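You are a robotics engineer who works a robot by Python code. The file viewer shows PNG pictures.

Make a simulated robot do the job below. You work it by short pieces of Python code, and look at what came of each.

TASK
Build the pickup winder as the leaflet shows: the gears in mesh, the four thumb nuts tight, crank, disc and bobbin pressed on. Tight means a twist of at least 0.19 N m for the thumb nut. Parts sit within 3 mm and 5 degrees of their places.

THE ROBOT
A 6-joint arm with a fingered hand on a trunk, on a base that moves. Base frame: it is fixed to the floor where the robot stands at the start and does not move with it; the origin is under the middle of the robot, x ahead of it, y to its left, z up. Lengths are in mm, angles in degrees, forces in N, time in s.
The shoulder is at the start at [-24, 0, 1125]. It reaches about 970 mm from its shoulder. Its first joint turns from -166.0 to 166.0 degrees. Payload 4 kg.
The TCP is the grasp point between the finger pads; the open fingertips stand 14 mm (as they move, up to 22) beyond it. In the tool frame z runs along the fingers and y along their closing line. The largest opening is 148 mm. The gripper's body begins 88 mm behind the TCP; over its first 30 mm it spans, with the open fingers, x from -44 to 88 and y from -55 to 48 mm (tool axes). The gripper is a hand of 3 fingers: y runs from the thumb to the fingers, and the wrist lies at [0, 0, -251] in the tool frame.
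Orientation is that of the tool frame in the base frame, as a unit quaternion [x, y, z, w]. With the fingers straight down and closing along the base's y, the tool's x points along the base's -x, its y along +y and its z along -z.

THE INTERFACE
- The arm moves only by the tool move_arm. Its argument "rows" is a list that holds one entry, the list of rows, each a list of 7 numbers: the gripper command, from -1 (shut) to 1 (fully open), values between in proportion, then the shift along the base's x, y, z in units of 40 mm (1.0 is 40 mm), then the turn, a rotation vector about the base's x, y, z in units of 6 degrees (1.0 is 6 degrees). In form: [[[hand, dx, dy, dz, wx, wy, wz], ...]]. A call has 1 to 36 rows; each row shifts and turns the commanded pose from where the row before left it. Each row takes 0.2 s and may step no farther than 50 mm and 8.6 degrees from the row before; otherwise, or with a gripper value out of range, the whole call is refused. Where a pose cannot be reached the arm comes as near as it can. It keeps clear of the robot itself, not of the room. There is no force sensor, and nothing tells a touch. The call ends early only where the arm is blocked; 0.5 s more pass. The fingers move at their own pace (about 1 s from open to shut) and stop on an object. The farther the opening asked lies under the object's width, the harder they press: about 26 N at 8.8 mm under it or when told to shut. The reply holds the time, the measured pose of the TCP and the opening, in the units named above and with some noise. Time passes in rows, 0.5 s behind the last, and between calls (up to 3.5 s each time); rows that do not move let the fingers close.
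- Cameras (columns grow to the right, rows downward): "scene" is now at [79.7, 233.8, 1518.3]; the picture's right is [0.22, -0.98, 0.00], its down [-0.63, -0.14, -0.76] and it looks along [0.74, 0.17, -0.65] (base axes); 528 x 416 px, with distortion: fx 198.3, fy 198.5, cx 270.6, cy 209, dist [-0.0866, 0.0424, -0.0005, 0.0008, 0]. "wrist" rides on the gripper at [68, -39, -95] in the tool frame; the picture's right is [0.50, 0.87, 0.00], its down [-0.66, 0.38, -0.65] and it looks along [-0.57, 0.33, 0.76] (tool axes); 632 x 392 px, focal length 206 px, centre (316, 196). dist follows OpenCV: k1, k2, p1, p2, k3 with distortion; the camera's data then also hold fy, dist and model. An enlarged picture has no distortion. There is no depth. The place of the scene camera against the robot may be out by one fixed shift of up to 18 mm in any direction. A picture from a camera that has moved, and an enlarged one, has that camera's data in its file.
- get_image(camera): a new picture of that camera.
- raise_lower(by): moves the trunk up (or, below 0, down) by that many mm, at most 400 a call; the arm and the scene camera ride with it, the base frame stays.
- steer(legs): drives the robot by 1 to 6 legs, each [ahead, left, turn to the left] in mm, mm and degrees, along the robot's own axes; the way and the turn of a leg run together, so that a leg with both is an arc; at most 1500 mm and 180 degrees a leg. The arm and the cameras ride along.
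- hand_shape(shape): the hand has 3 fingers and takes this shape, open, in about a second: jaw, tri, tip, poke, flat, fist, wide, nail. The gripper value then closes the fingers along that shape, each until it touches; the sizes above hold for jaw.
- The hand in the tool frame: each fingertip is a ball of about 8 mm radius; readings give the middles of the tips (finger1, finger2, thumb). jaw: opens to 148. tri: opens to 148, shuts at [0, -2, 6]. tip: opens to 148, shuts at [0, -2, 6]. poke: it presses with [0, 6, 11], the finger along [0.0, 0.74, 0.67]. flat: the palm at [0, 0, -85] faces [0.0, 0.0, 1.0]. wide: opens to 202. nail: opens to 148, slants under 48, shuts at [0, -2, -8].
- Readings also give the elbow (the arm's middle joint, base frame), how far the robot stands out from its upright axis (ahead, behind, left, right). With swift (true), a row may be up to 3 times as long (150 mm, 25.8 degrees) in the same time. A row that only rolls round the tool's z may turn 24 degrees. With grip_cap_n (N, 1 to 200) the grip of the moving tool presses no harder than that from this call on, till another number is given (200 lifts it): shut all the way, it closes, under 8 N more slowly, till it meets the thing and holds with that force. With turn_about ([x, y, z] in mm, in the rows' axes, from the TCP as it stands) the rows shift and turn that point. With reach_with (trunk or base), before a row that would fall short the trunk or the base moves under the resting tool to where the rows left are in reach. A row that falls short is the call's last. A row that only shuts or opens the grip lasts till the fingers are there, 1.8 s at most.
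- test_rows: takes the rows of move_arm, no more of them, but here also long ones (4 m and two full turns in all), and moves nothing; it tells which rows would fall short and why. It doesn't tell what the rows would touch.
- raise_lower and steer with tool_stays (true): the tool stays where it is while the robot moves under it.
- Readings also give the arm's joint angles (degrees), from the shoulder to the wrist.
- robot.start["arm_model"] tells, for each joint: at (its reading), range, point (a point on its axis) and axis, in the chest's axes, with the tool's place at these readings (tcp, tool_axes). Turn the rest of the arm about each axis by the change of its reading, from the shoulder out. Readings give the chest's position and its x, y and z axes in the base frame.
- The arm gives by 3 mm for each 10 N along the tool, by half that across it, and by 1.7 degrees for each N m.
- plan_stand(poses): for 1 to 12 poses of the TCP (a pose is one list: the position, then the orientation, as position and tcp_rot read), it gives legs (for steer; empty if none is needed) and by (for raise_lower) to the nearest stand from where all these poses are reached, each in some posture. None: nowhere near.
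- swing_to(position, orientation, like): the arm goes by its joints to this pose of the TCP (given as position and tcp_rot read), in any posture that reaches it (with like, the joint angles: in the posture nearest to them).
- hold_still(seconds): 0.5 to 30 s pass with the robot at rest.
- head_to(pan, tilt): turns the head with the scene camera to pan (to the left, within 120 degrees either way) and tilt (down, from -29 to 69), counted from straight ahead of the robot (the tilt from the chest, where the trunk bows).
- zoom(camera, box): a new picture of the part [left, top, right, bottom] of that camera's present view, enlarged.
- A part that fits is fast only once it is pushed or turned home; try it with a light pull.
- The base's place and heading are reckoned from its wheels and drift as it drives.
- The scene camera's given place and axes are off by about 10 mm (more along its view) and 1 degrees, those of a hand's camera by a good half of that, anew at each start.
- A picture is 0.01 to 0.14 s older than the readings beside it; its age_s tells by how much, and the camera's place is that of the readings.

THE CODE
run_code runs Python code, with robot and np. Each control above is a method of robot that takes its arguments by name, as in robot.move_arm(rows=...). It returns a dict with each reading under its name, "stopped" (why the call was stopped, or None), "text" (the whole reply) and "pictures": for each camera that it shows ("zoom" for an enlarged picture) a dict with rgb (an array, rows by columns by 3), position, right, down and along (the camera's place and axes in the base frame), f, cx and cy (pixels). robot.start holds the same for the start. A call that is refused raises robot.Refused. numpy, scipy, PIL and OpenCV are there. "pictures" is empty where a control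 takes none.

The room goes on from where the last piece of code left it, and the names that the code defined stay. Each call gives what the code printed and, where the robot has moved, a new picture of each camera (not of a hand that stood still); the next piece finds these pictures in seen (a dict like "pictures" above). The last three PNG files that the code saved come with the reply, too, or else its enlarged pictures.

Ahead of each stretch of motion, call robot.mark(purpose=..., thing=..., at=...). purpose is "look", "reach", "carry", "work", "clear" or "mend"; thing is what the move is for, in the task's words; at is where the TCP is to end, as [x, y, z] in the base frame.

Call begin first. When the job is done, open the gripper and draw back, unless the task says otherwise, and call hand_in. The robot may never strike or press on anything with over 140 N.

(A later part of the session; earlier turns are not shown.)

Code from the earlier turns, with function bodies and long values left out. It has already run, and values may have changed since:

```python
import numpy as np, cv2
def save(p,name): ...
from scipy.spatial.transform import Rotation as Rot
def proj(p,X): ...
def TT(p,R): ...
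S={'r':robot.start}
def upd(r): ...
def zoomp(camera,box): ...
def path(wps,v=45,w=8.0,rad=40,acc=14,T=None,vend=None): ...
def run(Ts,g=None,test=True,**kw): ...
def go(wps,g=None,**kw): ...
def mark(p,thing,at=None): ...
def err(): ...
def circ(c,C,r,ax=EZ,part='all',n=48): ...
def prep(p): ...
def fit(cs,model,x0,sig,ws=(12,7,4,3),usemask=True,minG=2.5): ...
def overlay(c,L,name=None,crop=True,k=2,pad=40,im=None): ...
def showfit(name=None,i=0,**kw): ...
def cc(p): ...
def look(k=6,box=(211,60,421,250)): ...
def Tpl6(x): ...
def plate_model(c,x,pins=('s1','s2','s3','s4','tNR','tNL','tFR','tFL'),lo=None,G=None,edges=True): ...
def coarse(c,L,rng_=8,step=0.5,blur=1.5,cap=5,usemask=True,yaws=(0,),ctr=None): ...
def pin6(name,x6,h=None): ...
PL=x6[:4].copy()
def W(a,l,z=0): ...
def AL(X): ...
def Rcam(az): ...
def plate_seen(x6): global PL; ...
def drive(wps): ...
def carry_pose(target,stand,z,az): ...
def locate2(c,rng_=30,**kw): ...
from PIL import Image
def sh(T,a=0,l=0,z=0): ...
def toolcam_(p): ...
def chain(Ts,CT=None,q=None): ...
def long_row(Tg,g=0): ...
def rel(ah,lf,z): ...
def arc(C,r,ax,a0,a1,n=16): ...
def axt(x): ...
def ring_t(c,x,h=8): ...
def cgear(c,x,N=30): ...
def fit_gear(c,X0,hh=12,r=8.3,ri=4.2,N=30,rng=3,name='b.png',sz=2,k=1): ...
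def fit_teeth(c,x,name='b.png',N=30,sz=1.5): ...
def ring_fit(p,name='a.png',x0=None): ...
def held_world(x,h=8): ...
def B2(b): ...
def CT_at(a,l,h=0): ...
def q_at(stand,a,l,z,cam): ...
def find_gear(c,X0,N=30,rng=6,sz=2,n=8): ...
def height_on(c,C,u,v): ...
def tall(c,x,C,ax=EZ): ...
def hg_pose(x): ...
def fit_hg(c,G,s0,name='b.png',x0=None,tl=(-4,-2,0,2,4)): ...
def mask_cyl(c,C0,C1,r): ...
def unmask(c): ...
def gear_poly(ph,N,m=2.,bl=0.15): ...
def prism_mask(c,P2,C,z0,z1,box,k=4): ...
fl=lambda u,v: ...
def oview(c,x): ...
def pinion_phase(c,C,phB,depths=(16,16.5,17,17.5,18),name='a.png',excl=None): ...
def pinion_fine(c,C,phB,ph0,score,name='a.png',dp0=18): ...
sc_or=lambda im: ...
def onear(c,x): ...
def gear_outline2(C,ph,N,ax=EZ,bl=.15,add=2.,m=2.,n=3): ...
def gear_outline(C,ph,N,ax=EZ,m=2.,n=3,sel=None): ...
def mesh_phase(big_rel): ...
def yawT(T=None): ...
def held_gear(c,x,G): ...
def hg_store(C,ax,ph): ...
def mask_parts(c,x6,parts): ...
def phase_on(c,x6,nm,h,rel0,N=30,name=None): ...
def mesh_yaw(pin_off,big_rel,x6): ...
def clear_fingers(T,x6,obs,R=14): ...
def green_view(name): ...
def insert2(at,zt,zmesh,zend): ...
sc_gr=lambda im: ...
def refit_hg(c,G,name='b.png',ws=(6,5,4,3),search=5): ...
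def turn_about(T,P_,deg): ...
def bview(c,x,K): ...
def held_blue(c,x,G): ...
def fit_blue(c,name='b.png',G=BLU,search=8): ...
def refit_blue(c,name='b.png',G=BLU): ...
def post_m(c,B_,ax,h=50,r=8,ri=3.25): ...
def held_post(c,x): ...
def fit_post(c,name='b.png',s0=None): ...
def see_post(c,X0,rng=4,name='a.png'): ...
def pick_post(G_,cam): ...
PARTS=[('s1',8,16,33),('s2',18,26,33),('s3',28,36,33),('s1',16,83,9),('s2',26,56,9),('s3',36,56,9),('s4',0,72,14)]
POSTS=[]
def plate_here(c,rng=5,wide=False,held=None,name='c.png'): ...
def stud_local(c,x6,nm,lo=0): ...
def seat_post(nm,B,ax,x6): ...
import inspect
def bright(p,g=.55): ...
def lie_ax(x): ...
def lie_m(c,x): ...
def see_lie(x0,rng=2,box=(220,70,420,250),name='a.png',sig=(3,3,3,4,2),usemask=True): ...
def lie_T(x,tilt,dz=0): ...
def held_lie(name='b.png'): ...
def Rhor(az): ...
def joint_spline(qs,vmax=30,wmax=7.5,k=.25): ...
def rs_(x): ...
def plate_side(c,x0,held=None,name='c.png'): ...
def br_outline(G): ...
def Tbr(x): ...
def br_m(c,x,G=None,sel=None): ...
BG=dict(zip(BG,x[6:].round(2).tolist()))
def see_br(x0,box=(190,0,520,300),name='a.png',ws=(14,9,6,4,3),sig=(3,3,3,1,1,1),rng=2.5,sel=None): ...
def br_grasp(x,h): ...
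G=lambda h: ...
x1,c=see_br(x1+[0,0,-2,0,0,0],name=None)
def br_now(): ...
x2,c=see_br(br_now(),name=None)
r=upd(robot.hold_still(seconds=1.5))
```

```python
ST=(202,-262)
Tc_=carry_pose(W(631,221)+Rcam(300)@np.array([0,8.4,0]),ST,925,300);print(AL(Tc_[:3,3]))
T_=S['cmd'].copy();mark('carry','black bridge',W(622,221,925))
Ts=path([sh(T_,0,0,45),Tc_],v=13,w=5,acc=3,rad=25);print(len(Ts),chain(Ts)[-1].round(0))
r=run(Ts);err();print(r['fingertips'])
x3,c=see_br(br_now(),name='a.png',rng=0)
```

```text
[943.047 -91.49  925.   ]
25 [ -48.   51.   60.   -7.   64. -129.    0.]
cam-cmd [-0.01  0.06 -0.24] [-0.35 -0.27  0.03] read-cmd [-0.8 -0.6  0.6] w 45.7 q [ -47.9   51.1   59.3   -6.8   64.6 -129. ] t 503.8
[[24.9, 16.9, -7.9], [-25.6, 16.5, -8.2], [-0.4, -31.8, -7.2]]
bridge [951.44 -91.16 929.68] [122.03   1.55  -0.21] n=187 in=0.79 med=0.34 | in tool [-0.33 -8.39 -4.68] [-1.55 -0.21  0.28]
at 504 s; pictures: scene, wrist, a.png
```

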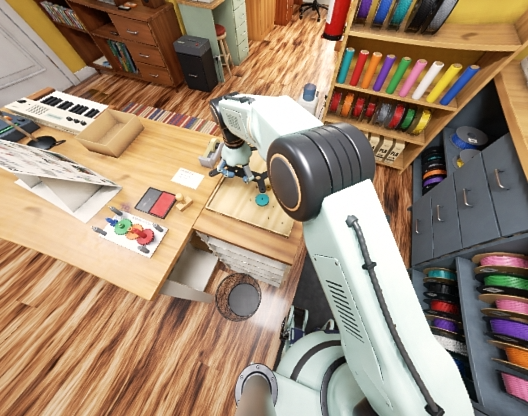

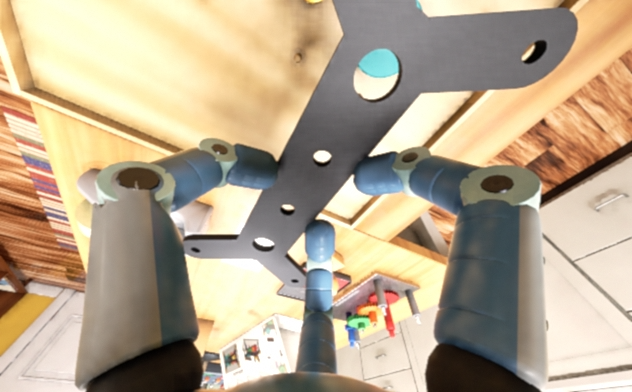

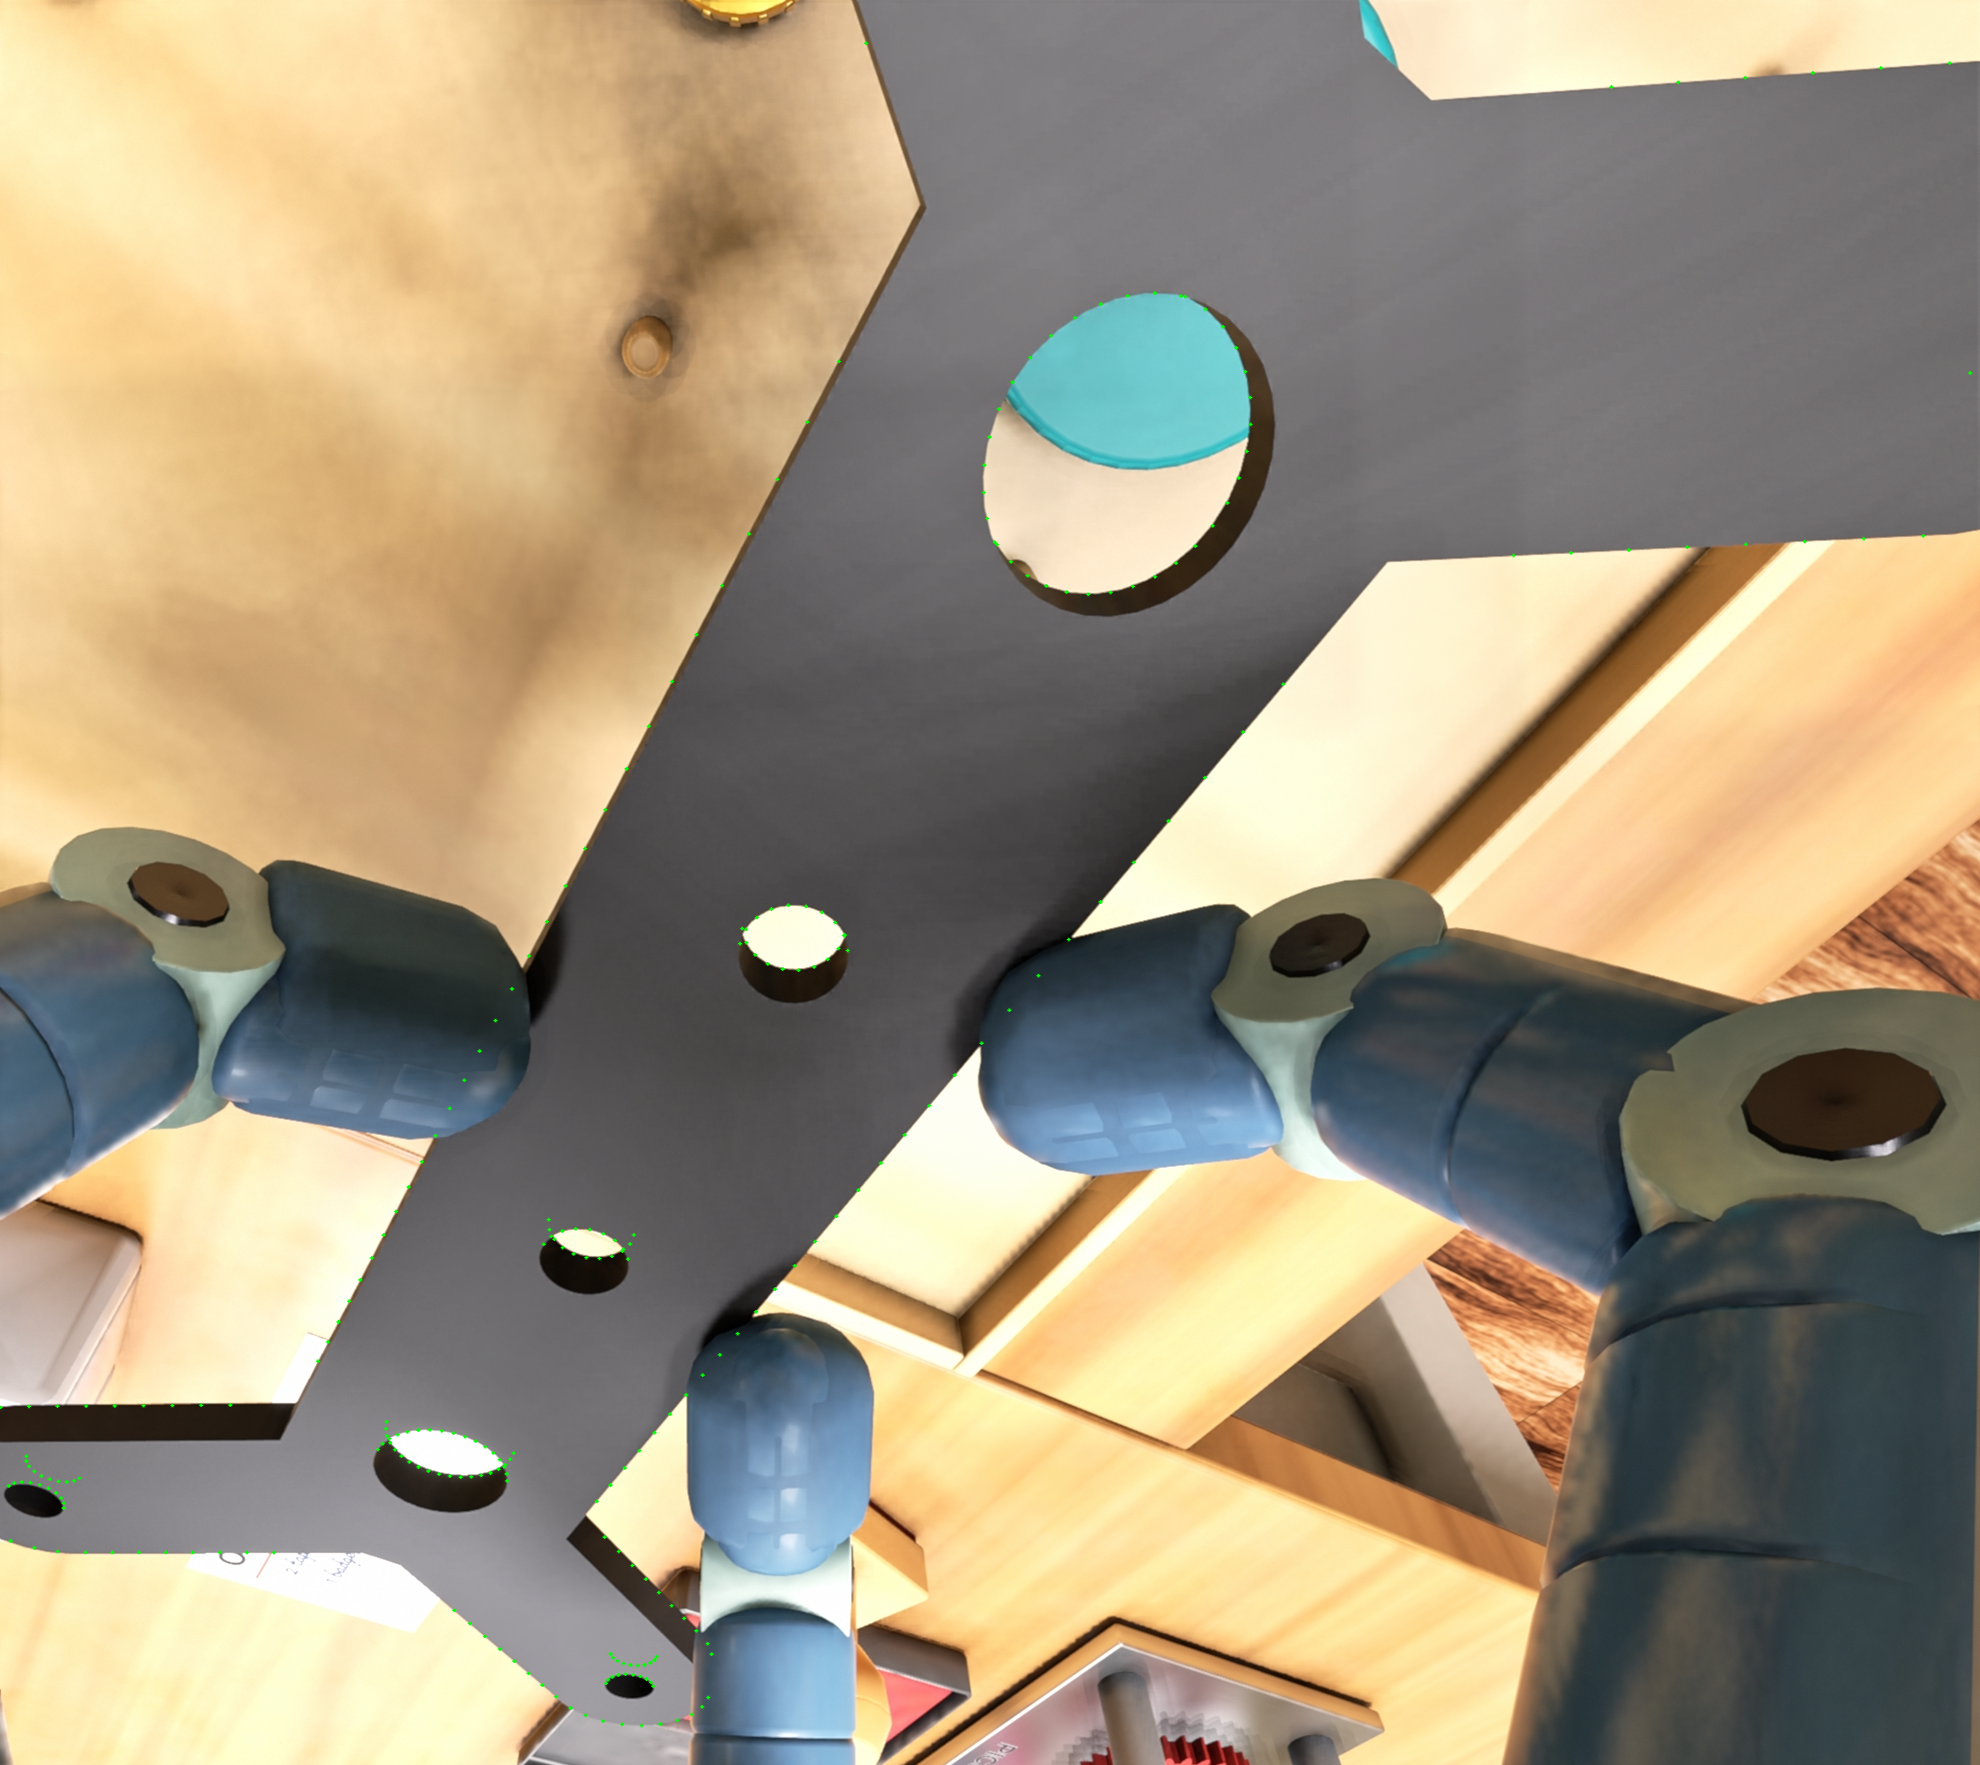

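```python
r=drive([(305,-432),ST]);print(r['fingertips'],r['stopped'])
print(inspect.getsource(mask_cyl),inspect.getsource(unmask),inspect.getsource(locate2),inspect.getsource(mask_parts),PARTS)
xb,c=see_br(br_now(),box=(150,0,600,320),name=None,rng=0);save(c,'a.png')
```

```text
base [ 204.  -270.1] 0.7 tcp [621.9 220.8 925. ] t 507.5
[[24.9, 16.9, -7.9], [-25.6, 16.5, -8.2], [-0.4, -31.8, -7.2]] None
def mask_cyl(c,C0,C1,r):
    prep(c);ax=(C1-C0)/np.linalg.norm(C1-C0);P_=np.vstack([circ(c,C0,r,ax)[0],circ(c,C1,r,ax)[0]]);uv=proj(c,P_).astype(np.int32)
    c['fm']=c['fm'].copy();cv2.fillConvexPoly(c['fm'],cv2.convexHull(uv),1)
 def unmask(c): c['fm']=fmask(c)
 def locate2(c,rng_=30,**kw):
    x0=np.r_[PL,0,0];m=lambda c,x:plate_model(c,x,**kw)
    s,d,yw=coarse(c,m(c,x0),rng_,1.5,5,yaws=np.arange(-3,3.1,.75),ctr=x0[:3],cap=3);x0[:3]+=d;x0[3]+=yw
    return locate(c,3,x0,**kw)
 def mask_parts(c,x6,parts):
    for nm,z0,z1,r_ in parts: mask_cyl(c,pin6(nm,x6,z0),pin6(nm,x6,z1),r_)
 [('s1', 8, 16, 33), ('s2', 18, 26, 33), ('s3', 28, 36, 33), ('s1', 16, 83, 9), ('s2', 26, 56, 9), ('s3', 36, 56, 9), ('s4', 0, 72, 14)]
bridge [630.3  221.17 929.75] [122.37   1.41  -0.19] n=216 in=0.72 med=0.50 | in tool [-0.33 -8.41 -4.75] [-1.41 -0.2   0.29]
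at 508 s; pictures: scene, wrist
```

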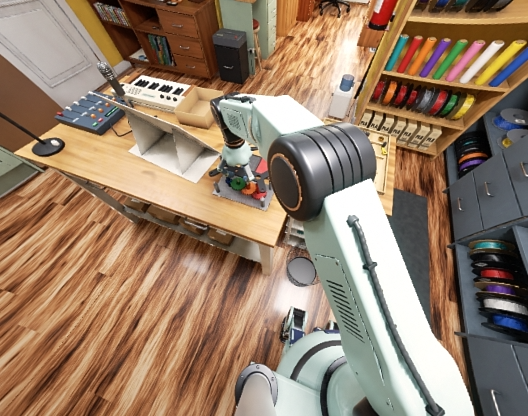

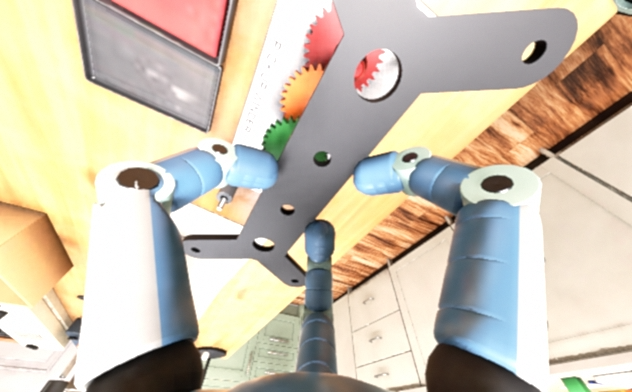

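```python
def mask_br(c,x,gr=1.2):
    prep(c);T=Tbr(x);c['fm']=c['fm'].copy();polys=[[(-80,-BG['hw']-gr),(80,-BG['hw']-gr),(80,BG['hw']+gr),(-80,BG['hw']+gr)]]
    th=np.linspace(0,6.28,16);e=np.c_[np.cos(th),np.sin(th)]*(BG['aw']+gr)
    for su in(-1,1):
        for sv in(-1,1):polys.append(np.vstack([e+[su*BG['ua'],0],e+[su*97.05,sv*42.6]]))
    for P in polys:
        P=np.array(P,float);P=np.vstack([np.c_[P,np.zeros(len(P))],np.c_[P,np.zeros(len(P))-BG['t']]])@T[:3,:3].T+T[:3,3]
        cv2.fillConvexPoly(c['fm'],cv2.convexHull(proj(c,P).astype(np.int32)),1)
c=cc(look(5,(190,0,460,240)));x0=np.r_[PL,0,0]
overlay(c,plate_model(c,x0,lo={k:52 for k in POSTS}),'a.png',k=1,crop=False)
z=zoomp('scene',[205,150,285,213]);Image.fromarray(np.asarray(z['rgb']).astype(np.uint8)).resize((1056,832),Image.LANCZOS).save('b.png')
```

```text
at 508 s; pictures: a.png, b.png
```

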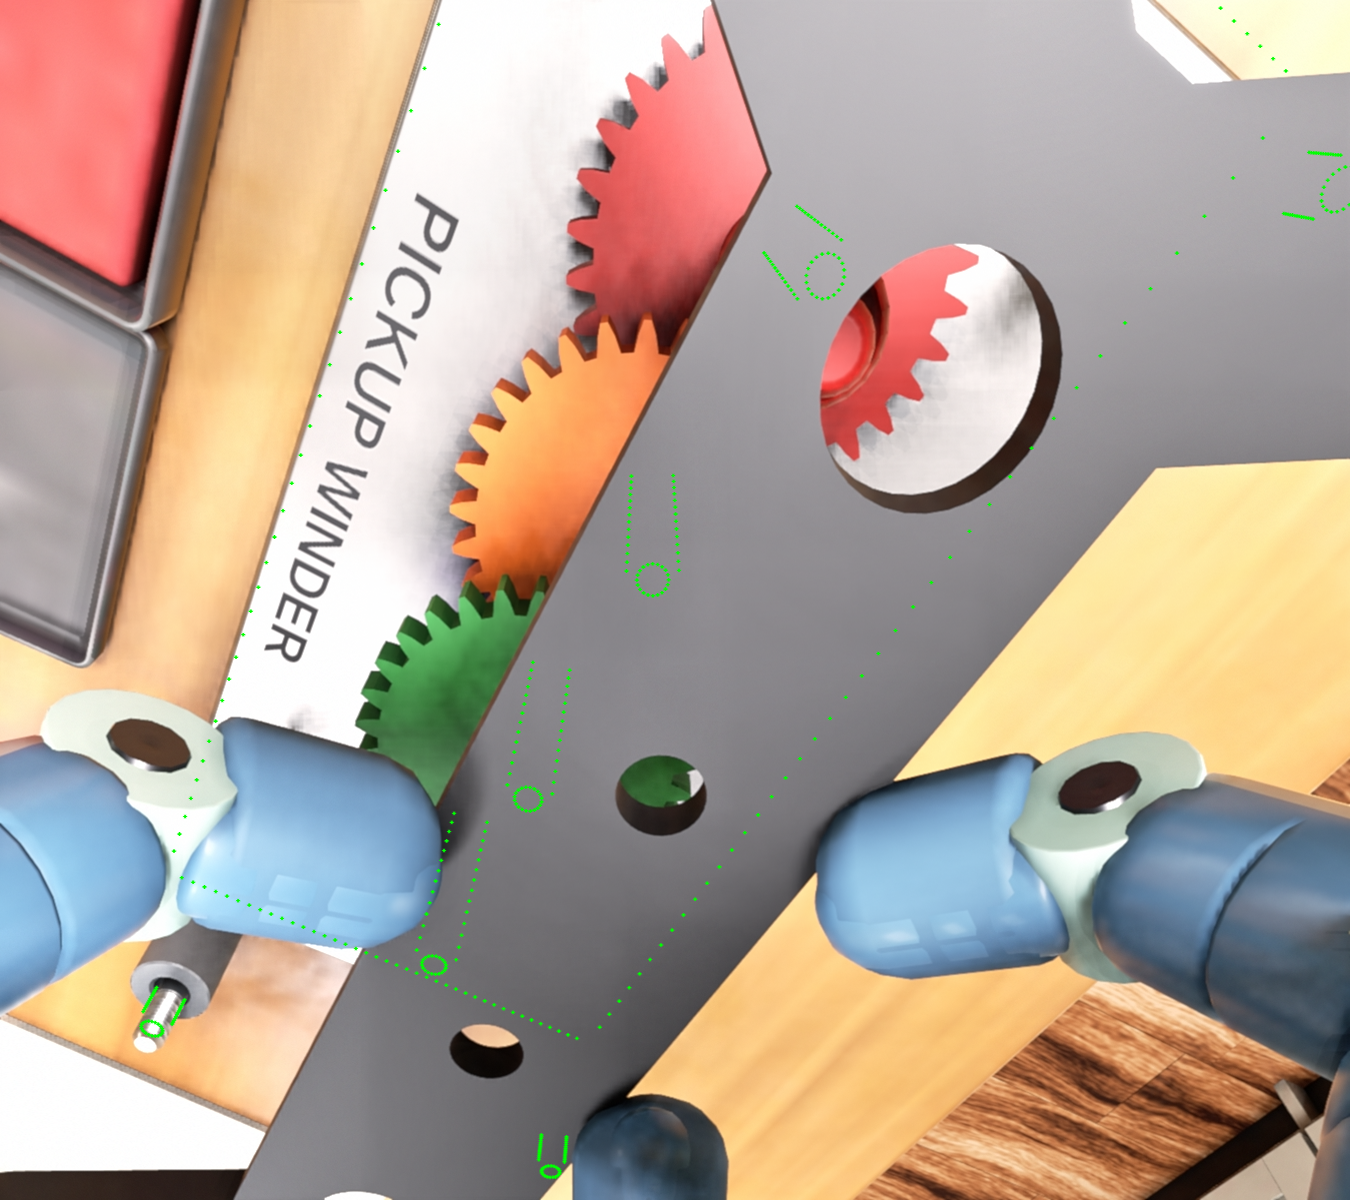

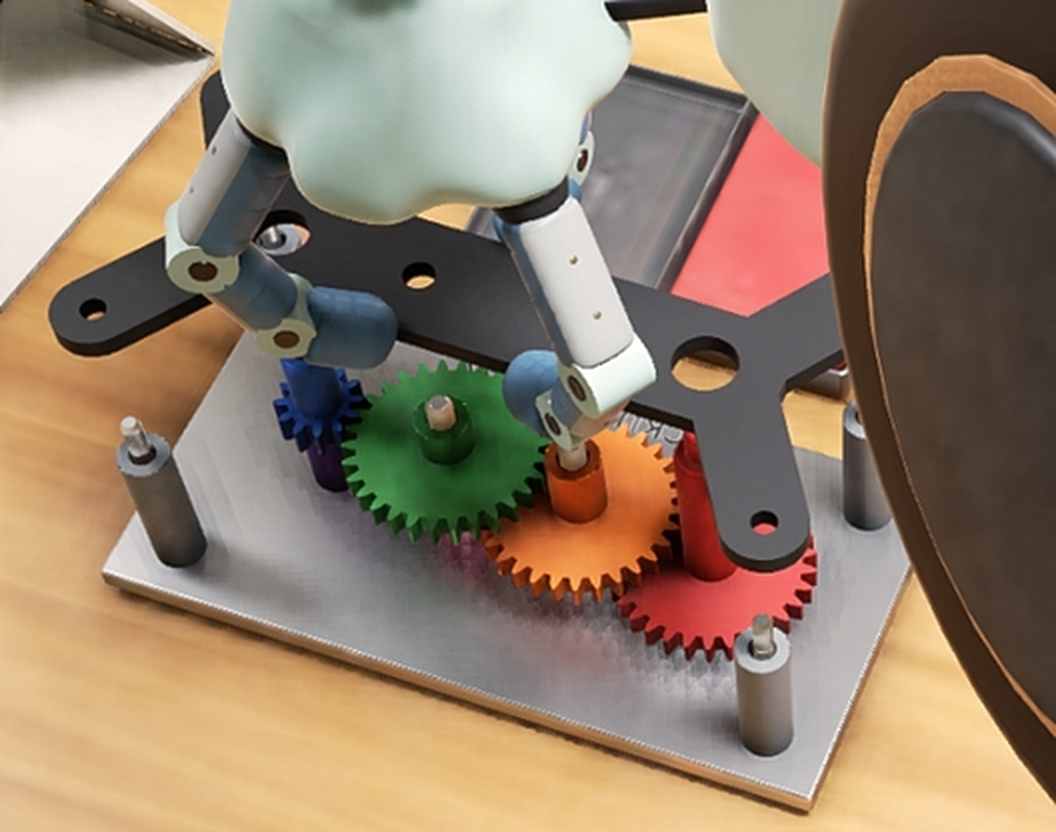

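```python
def plate_under(c,x0,xb,name='a.png',rng=0,sig=(2,2,1.5,.6,.15,.15)):
    unmask(c);mask_br(c,xb);fm0=c['fm'].copy()
    m=lambda c,x:plate_model(c,x,pins=('tNR','tNL','tFR','tFL'),lo={k:54 for k in POSTS})
    x0=np.array(x0,float)
    if rng:
        s,d,yw=coarse(c,m(c,x0),rng,.5,2,yaws=np.arange(-1.5,1.6,.25),ctr=x0[:3]);x0[:3]+=d;x0[3]+=yw
    x=fit(c,m,x0,sig,ws=(8,5,4),minG=1.5)
    gs=[('s1',16),('s2',26),('s3',36)];ph=[]
    for nm,h in gs:
        ph.append(max((coarse(c,[gear_outline(pin6(nm,x,h),p_,30)],.5,.5,blur=1.5)[0],p_) for p_ in np.arange(0,12,.5))[1])
    m2=lambda c,x:m(c,x)+[gear_outline(pin6(nm,x,h+x[9]),x[6+i],30) for i,(nm,h) in enumerate(gs)]
    y=fit(c,m2,np.r_[x,ph,0],list(sig)+[1,1,1,.7],ws=(6,4,3),minG=1.5)
    print('plate',AL(x[:3]).round(2),x[3:].round(2),'->',AL(y[:3]).round(2),y[3:].round(2),S['q'],S['sd'][:6].round(2))
    if name:showfit(name,k=1)
    return y[:6]
x6=plate_under(c,x0,xb,rng=9)
```

```text
plate [631.31 225.82 813.48] [33.12 -0.   -0.  ] -> [631.17 225.92 814.06] [33.19  0.1  -0.2   4.41  5.56  0.56 -0.91] n=211 in=0.83 med=0.31 [0.08 0.05 0.38 0.05 0.12 0.1 ]
at 508 s; pictures: a.png
```

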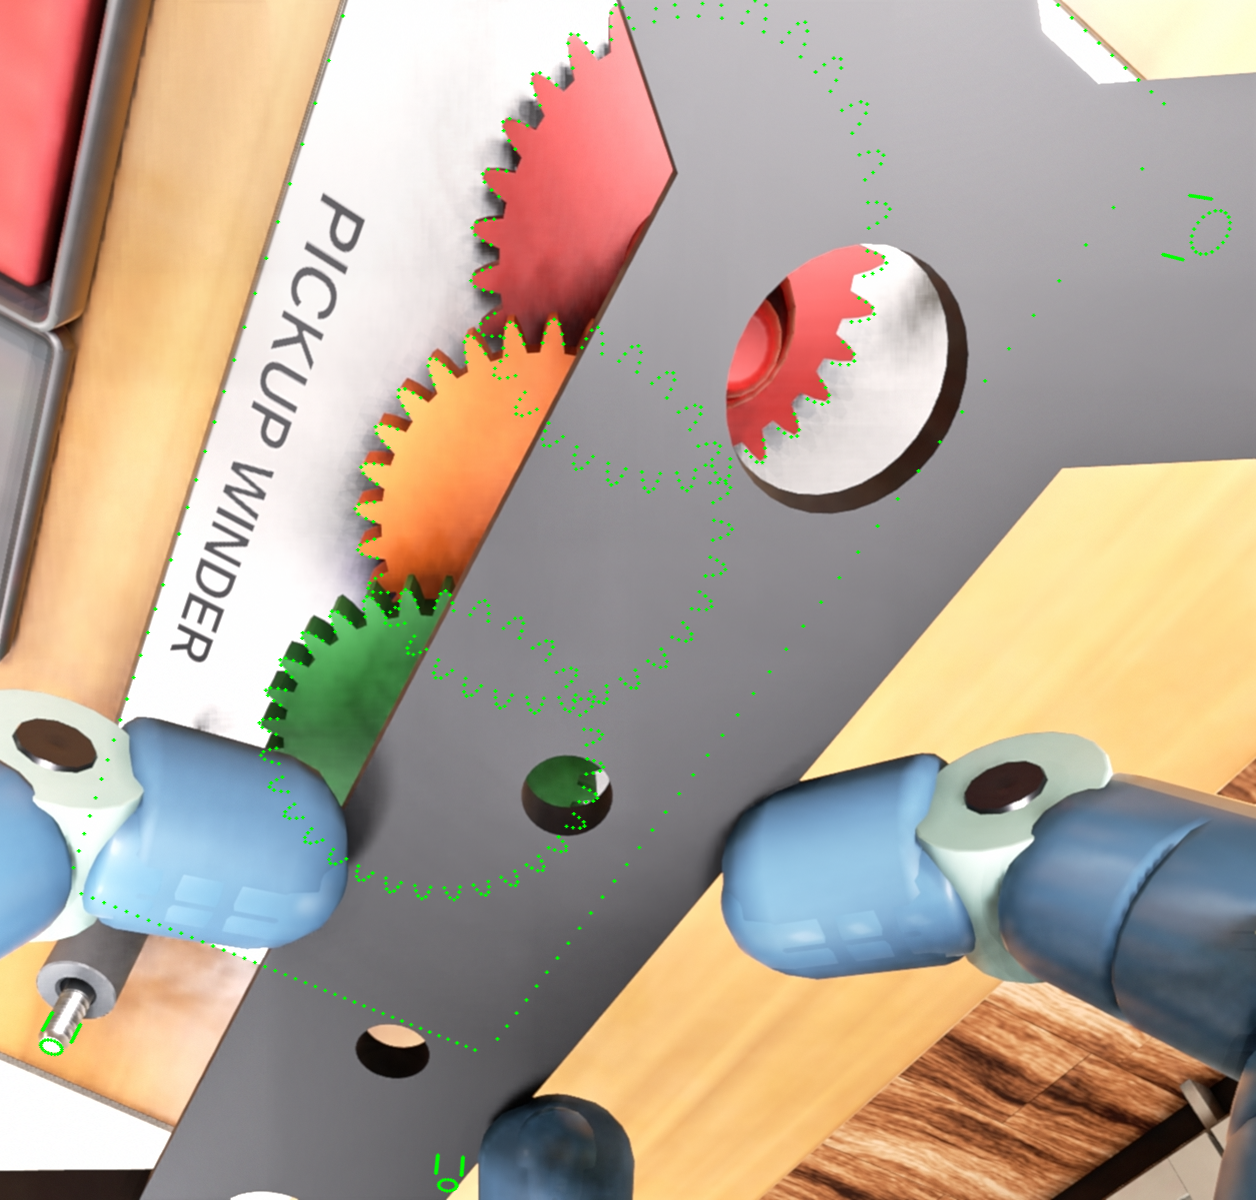

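```python
def br_at(x6,h): return Tpl6(x6)@TT(np.array([0,0,h+BG['t']]),Rot.from_euler('z',90,degrees=True).as_matrix())@np.linalg.inv(S['brT'])
def br_off(x6,xb):
    D=np.linalg.inv(Tpl6(x6)@TT(np.array([0,0,BG['t']]),Rot.from_euler('z',90,degrees=True).as_matrix()))@Tbr(xb);print('bridge vs place: u,v,h',D[:3,3].round(2),'rot',np.degrees(Rot.from_matrix(D[:3,:3]).as_rotvec()).round(2));return D
plate_seen(x6);br_off(x6,xb)
mark('carry','black bridge',br_at(x6,50)[:3,3])
r=go([br_at(x6,92),br_at(x6,76)],v=8,w=1.5,acc=3,rad=8);err()
xb,c=see_br(br_now(),box=(170,0,600,310),name=None,rng=0);x6=plate_under(c,x6,xb,name=None,rng=2.5);br_off(x6,xb)
im=showfit(None,k=1);Image.fromarray(im).resize((im.shape[1]*2//3,im.shape[0]*2//3),Image.LANCZOS).save('a.png')
```

```text
bridge vs place: u,v,h [ -4.53   0.54 110.43] rot [ 1.6  -0.1  -0.81]
cam-cmd [-0.8   2.38 -0.11] [-0.16  0.17  0.16] read-cmd [-0.5  0.6 -0.3] w 45.7 q [ -48.1   53.6   60.5   -8.    59.9 -128.8] t 509.0
bridge [630.61 221.05 895.34] [123.19  -0.22  -0.11] n=215 in=0.70 med=0.53 | in tool [-0.33 -8.4  -4.76] [-1.39 -0.2   0.29]
plate [631.4  220.13 814.65] [32.93  0.16 -0.28] -> [631.55 219.81 813.81] [32.91  0.24 -0.35  4.    5.27 12.29 -0.83] n=184 in=0.86 med=0.30 [0.07 0.04 0.3  0.03 0.11 0.09]
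bridge vs place: u,v,h [ 1.59  0.44 76.25] rot [0.13 0.12 0.27]
at 509 s; pictures: scene, wrist, a.png
```

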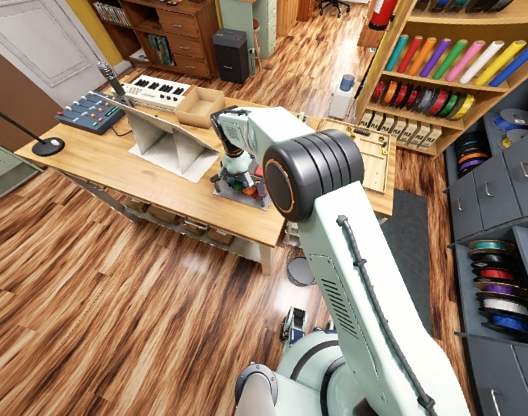

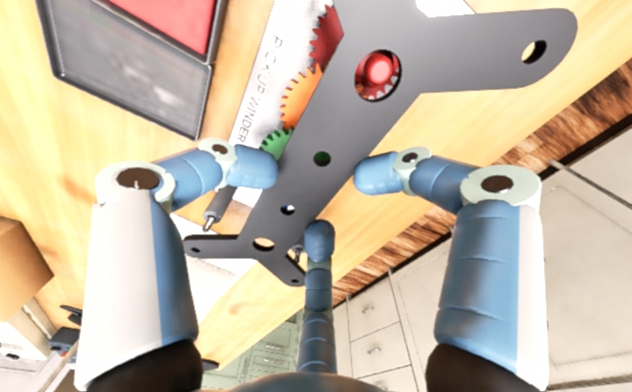

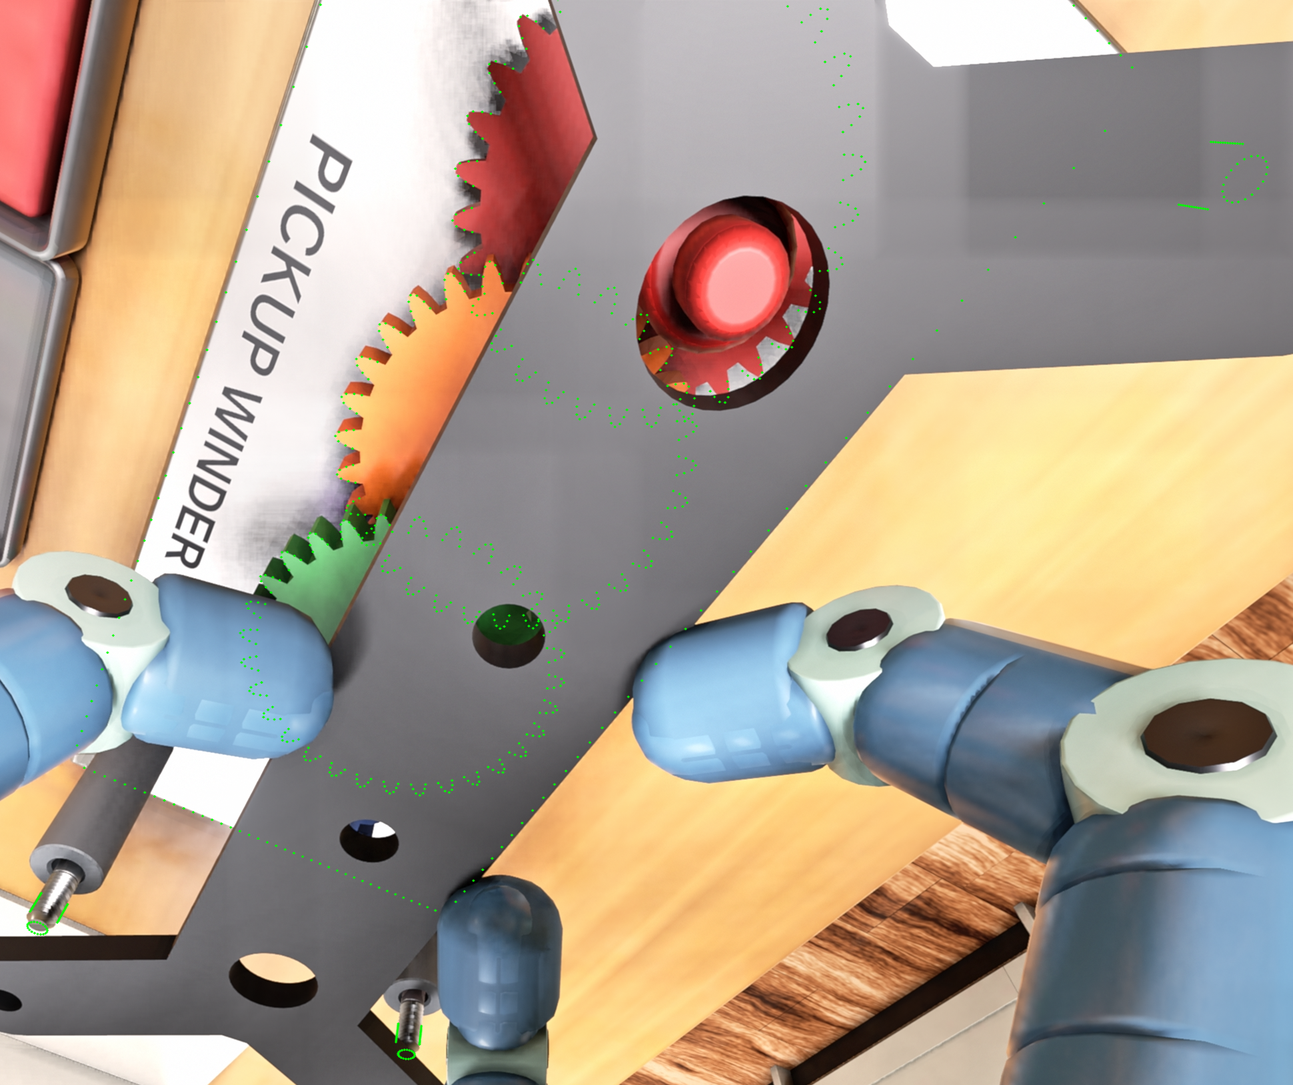

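```python
def stub_off(c,x6,xb,nm='s1',h=83,r=3.9):
    m=lambda c,x:[circ(c,pin6(nm,x6,h)+[x[0],x[1],0],x[2],n=40)]
    s,d,_=coarse(c,m(c,[0,0,r]),1.5,.1,usemask=False,blur=1.);x=fit(c,m,[d[0],d[1],r],[2,2,.3],ws=(6,4,3),usemask=False,minG=1)
    X=(np.linalg.inv(Tbr(xb))@np.r_[pin6(nm,x6,h)+[x[0],x[1],0],1])[:3];print('stub vs model',x.round(2),S['q'],'in bridge frame',X.round(2));return X
X=stub_off(c,x6,xb)
r=go([br_at(x6,74.5),br_at(x6,67.5)],v=3,w=.5,acc=2,rad=1);err()
xb,c=see_br(br_now(),box=(170,0,600,310),name=None,rng=0);x6=plate_under(c,x6,xb,name=None,rng=2);br_off(x6,xb)
im=showfit(None,k=1);Image.fromarray(im).resize((im.shape[1]*2//3,im.shape[0]*2//3),Image.LANCZOS).save('a.png');X=stub_off(c,x6,xb)
z=zoomp('scene',[205,155,285,218]);Image.fromarray(np.asarray(z['rgb']).astype(np.uint8)).resize((1056,832),Image.LANCZOS).save('b.png')
```

```text
stub vs model [ 0.9  -0.74  3.8 ] n=37 in=0.46 med=1.30 in bridge frame [-65.71  -0.47   1.33]
cam-cmd [ 0.02  2.38 -0.69] [-0.26  0.22  0.01] read-cmd [1.5 0.7 0.4] w 45.7 q [ -47.8   54.2   60.8   -8.1   59.  -128.4] t 510.1
bridge [631.12 219.5  886.66] [122.91  -0.46  -0.24] n=210 in=0.74 med=0.49 | in tool [-0.33 -8.4  -4.83] [-1.27 -0.21  0.29]
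plate [631.44 219.49 813.67] [33.21  0.43 -0.35] -> [631.33 220.2  813.81] [33.2   0.44 -0.66  3.39  5.82  0.84 -0.11] n=159 in=0.82 med=0.21 [0.04 0.05 0.08 0.04 0.07 0.05]
bridge vs place: u,v,h [-0.13 -0.62 67.57] rot [ 0.2  0.2 -0.3]
stub vs model [ 0.12 -0.02  3.76] n=35 in=0.49 med=1.04 in bridge frame [-62.99   0.24   9.92]
at 510 s; pictures: scene, wrist, a.png, b.png
```

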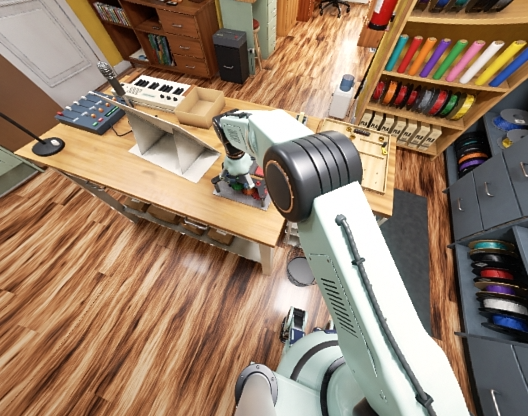

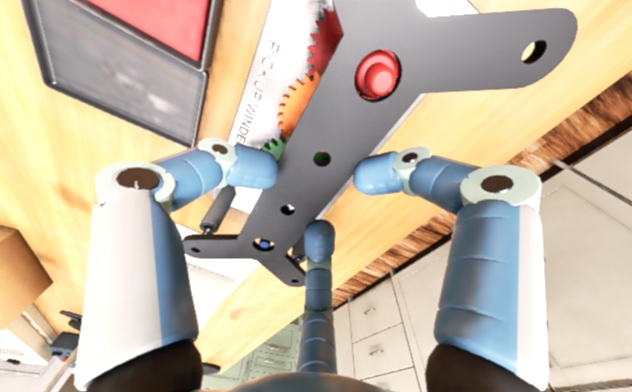

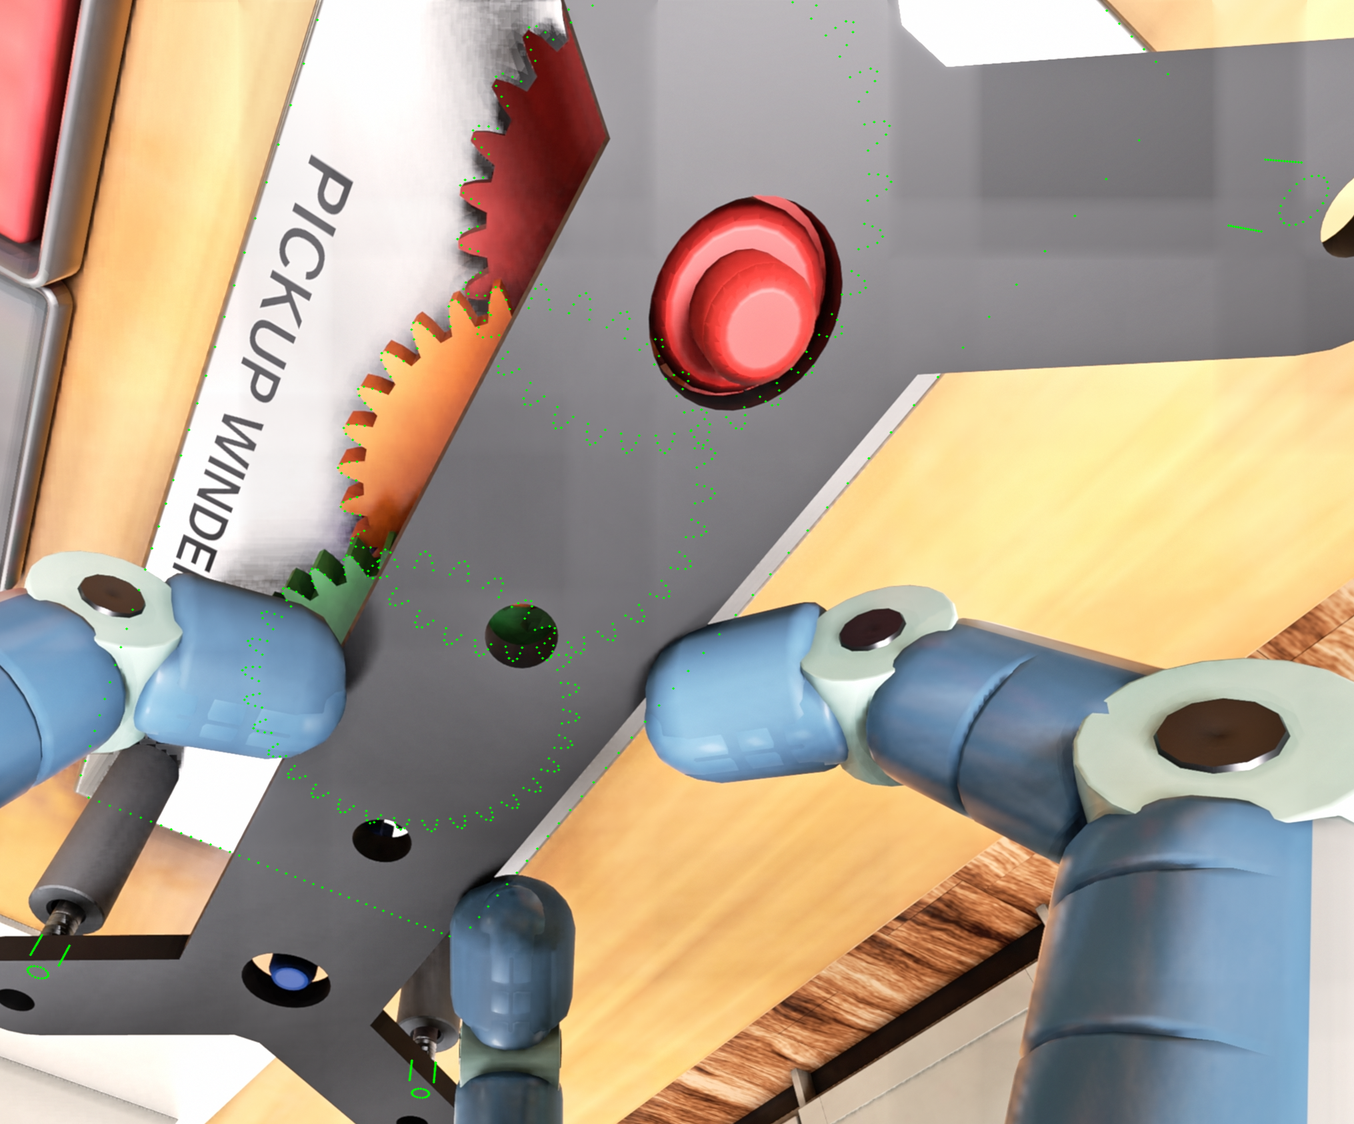

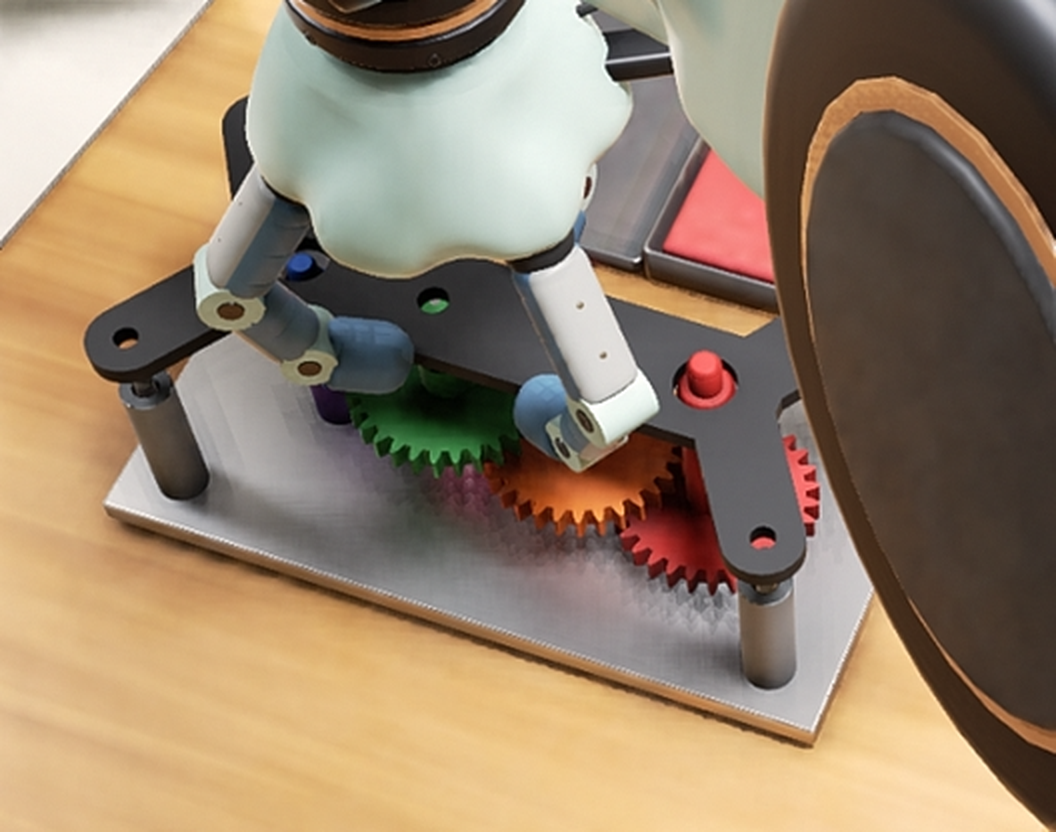

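```python
X=stub_off(c,x6,xb,'s4',70.5,3.3);showfit('a.png',k=4,pad=60)
print(br_at(x6,67.5)[:3,3]-S['cmd'][:3,3])
```

```text
stub vs model [-1.04  1.54  3.39] n=40 in=0.97 med=0.21 in bridge frame [65.    0.98 -2.14]
[-0.559 -0.237 -0.108]
at 510 s; pictures: a.png
```

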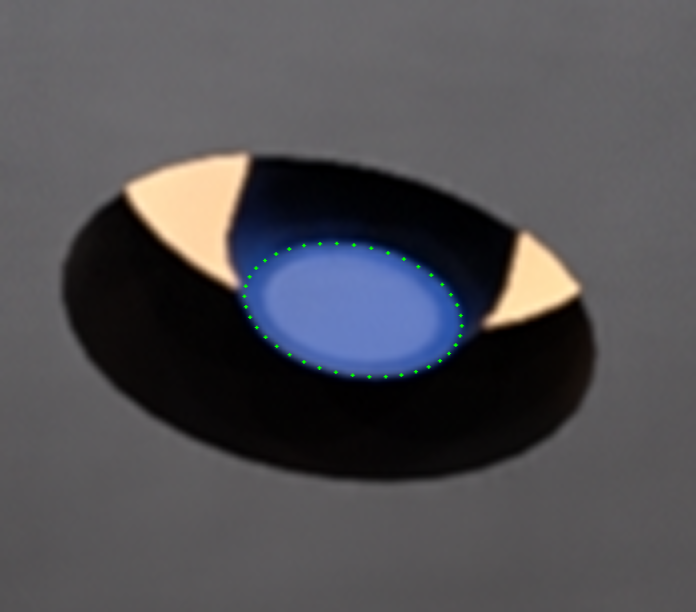

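```python
x6u=x6.copy();x6u[3]-=.06;x6u[:3]+=Tbr(xb)[:3,1]*-.1;BT=S['brT'].copy()
Ta=br_at(x6u,66.8);Ts=[Ta]+path([br_at(x6u,60)],v=2.5,T=Ta,acc=2);r=run(Ts);err()
xb,c=see_br(br_now(),box=(170,0,600,310),name=None,rng=0)
im=showfit(None,k=1);Image.fromarray(im).resize((im.shape[1]*2//3,im.shape[0]*2//3),Image.LANCZOS).save('a.png')
x6=plate_under(c,x6,xb,name=None,rng=2);br_off(x6,xb)
z=zoomp('scene',[205,155,285,218]);Image.fromarray(np.asarray(z['rgb']).astype(np.uint8)).resize((1056,832),Image.LANCZOS).save('b.png')
```

```text
cam-cmd [-0.19  2.5   0.44] [-0.23 -0.04 -0.25] read-cmd [0.3 1.2 1.3] w 45.7 q [ -47.9   54.4   61.6   -8.5   57.5 -128. ] t 511.2
bridge [630.75 219.66 879.12] [123.24  -0.6   -0.37] n=198 in=0.79 med=0.33 | in tool [-0.3  -8.46 -4.86] [-1.34 -0.14  0.2 ]
plate [630.86 220.1  814.31] [33.45  0.55 -0.65] -> [631.   220.09 814.13] [33.43  0.61 -0.25  4.56  5.94  1.08 -1.4 ] n=163 in=0.85 med=0.23 [0.03 0.04 0.07 0.03 0.06 0.05]
bridge vs place: u,v,h [ 0.27 -0.02 59.71] rot [-0.35  0.24 -0.18]
at 511 s; pictures: scene, wrist, a.png, b.png
```

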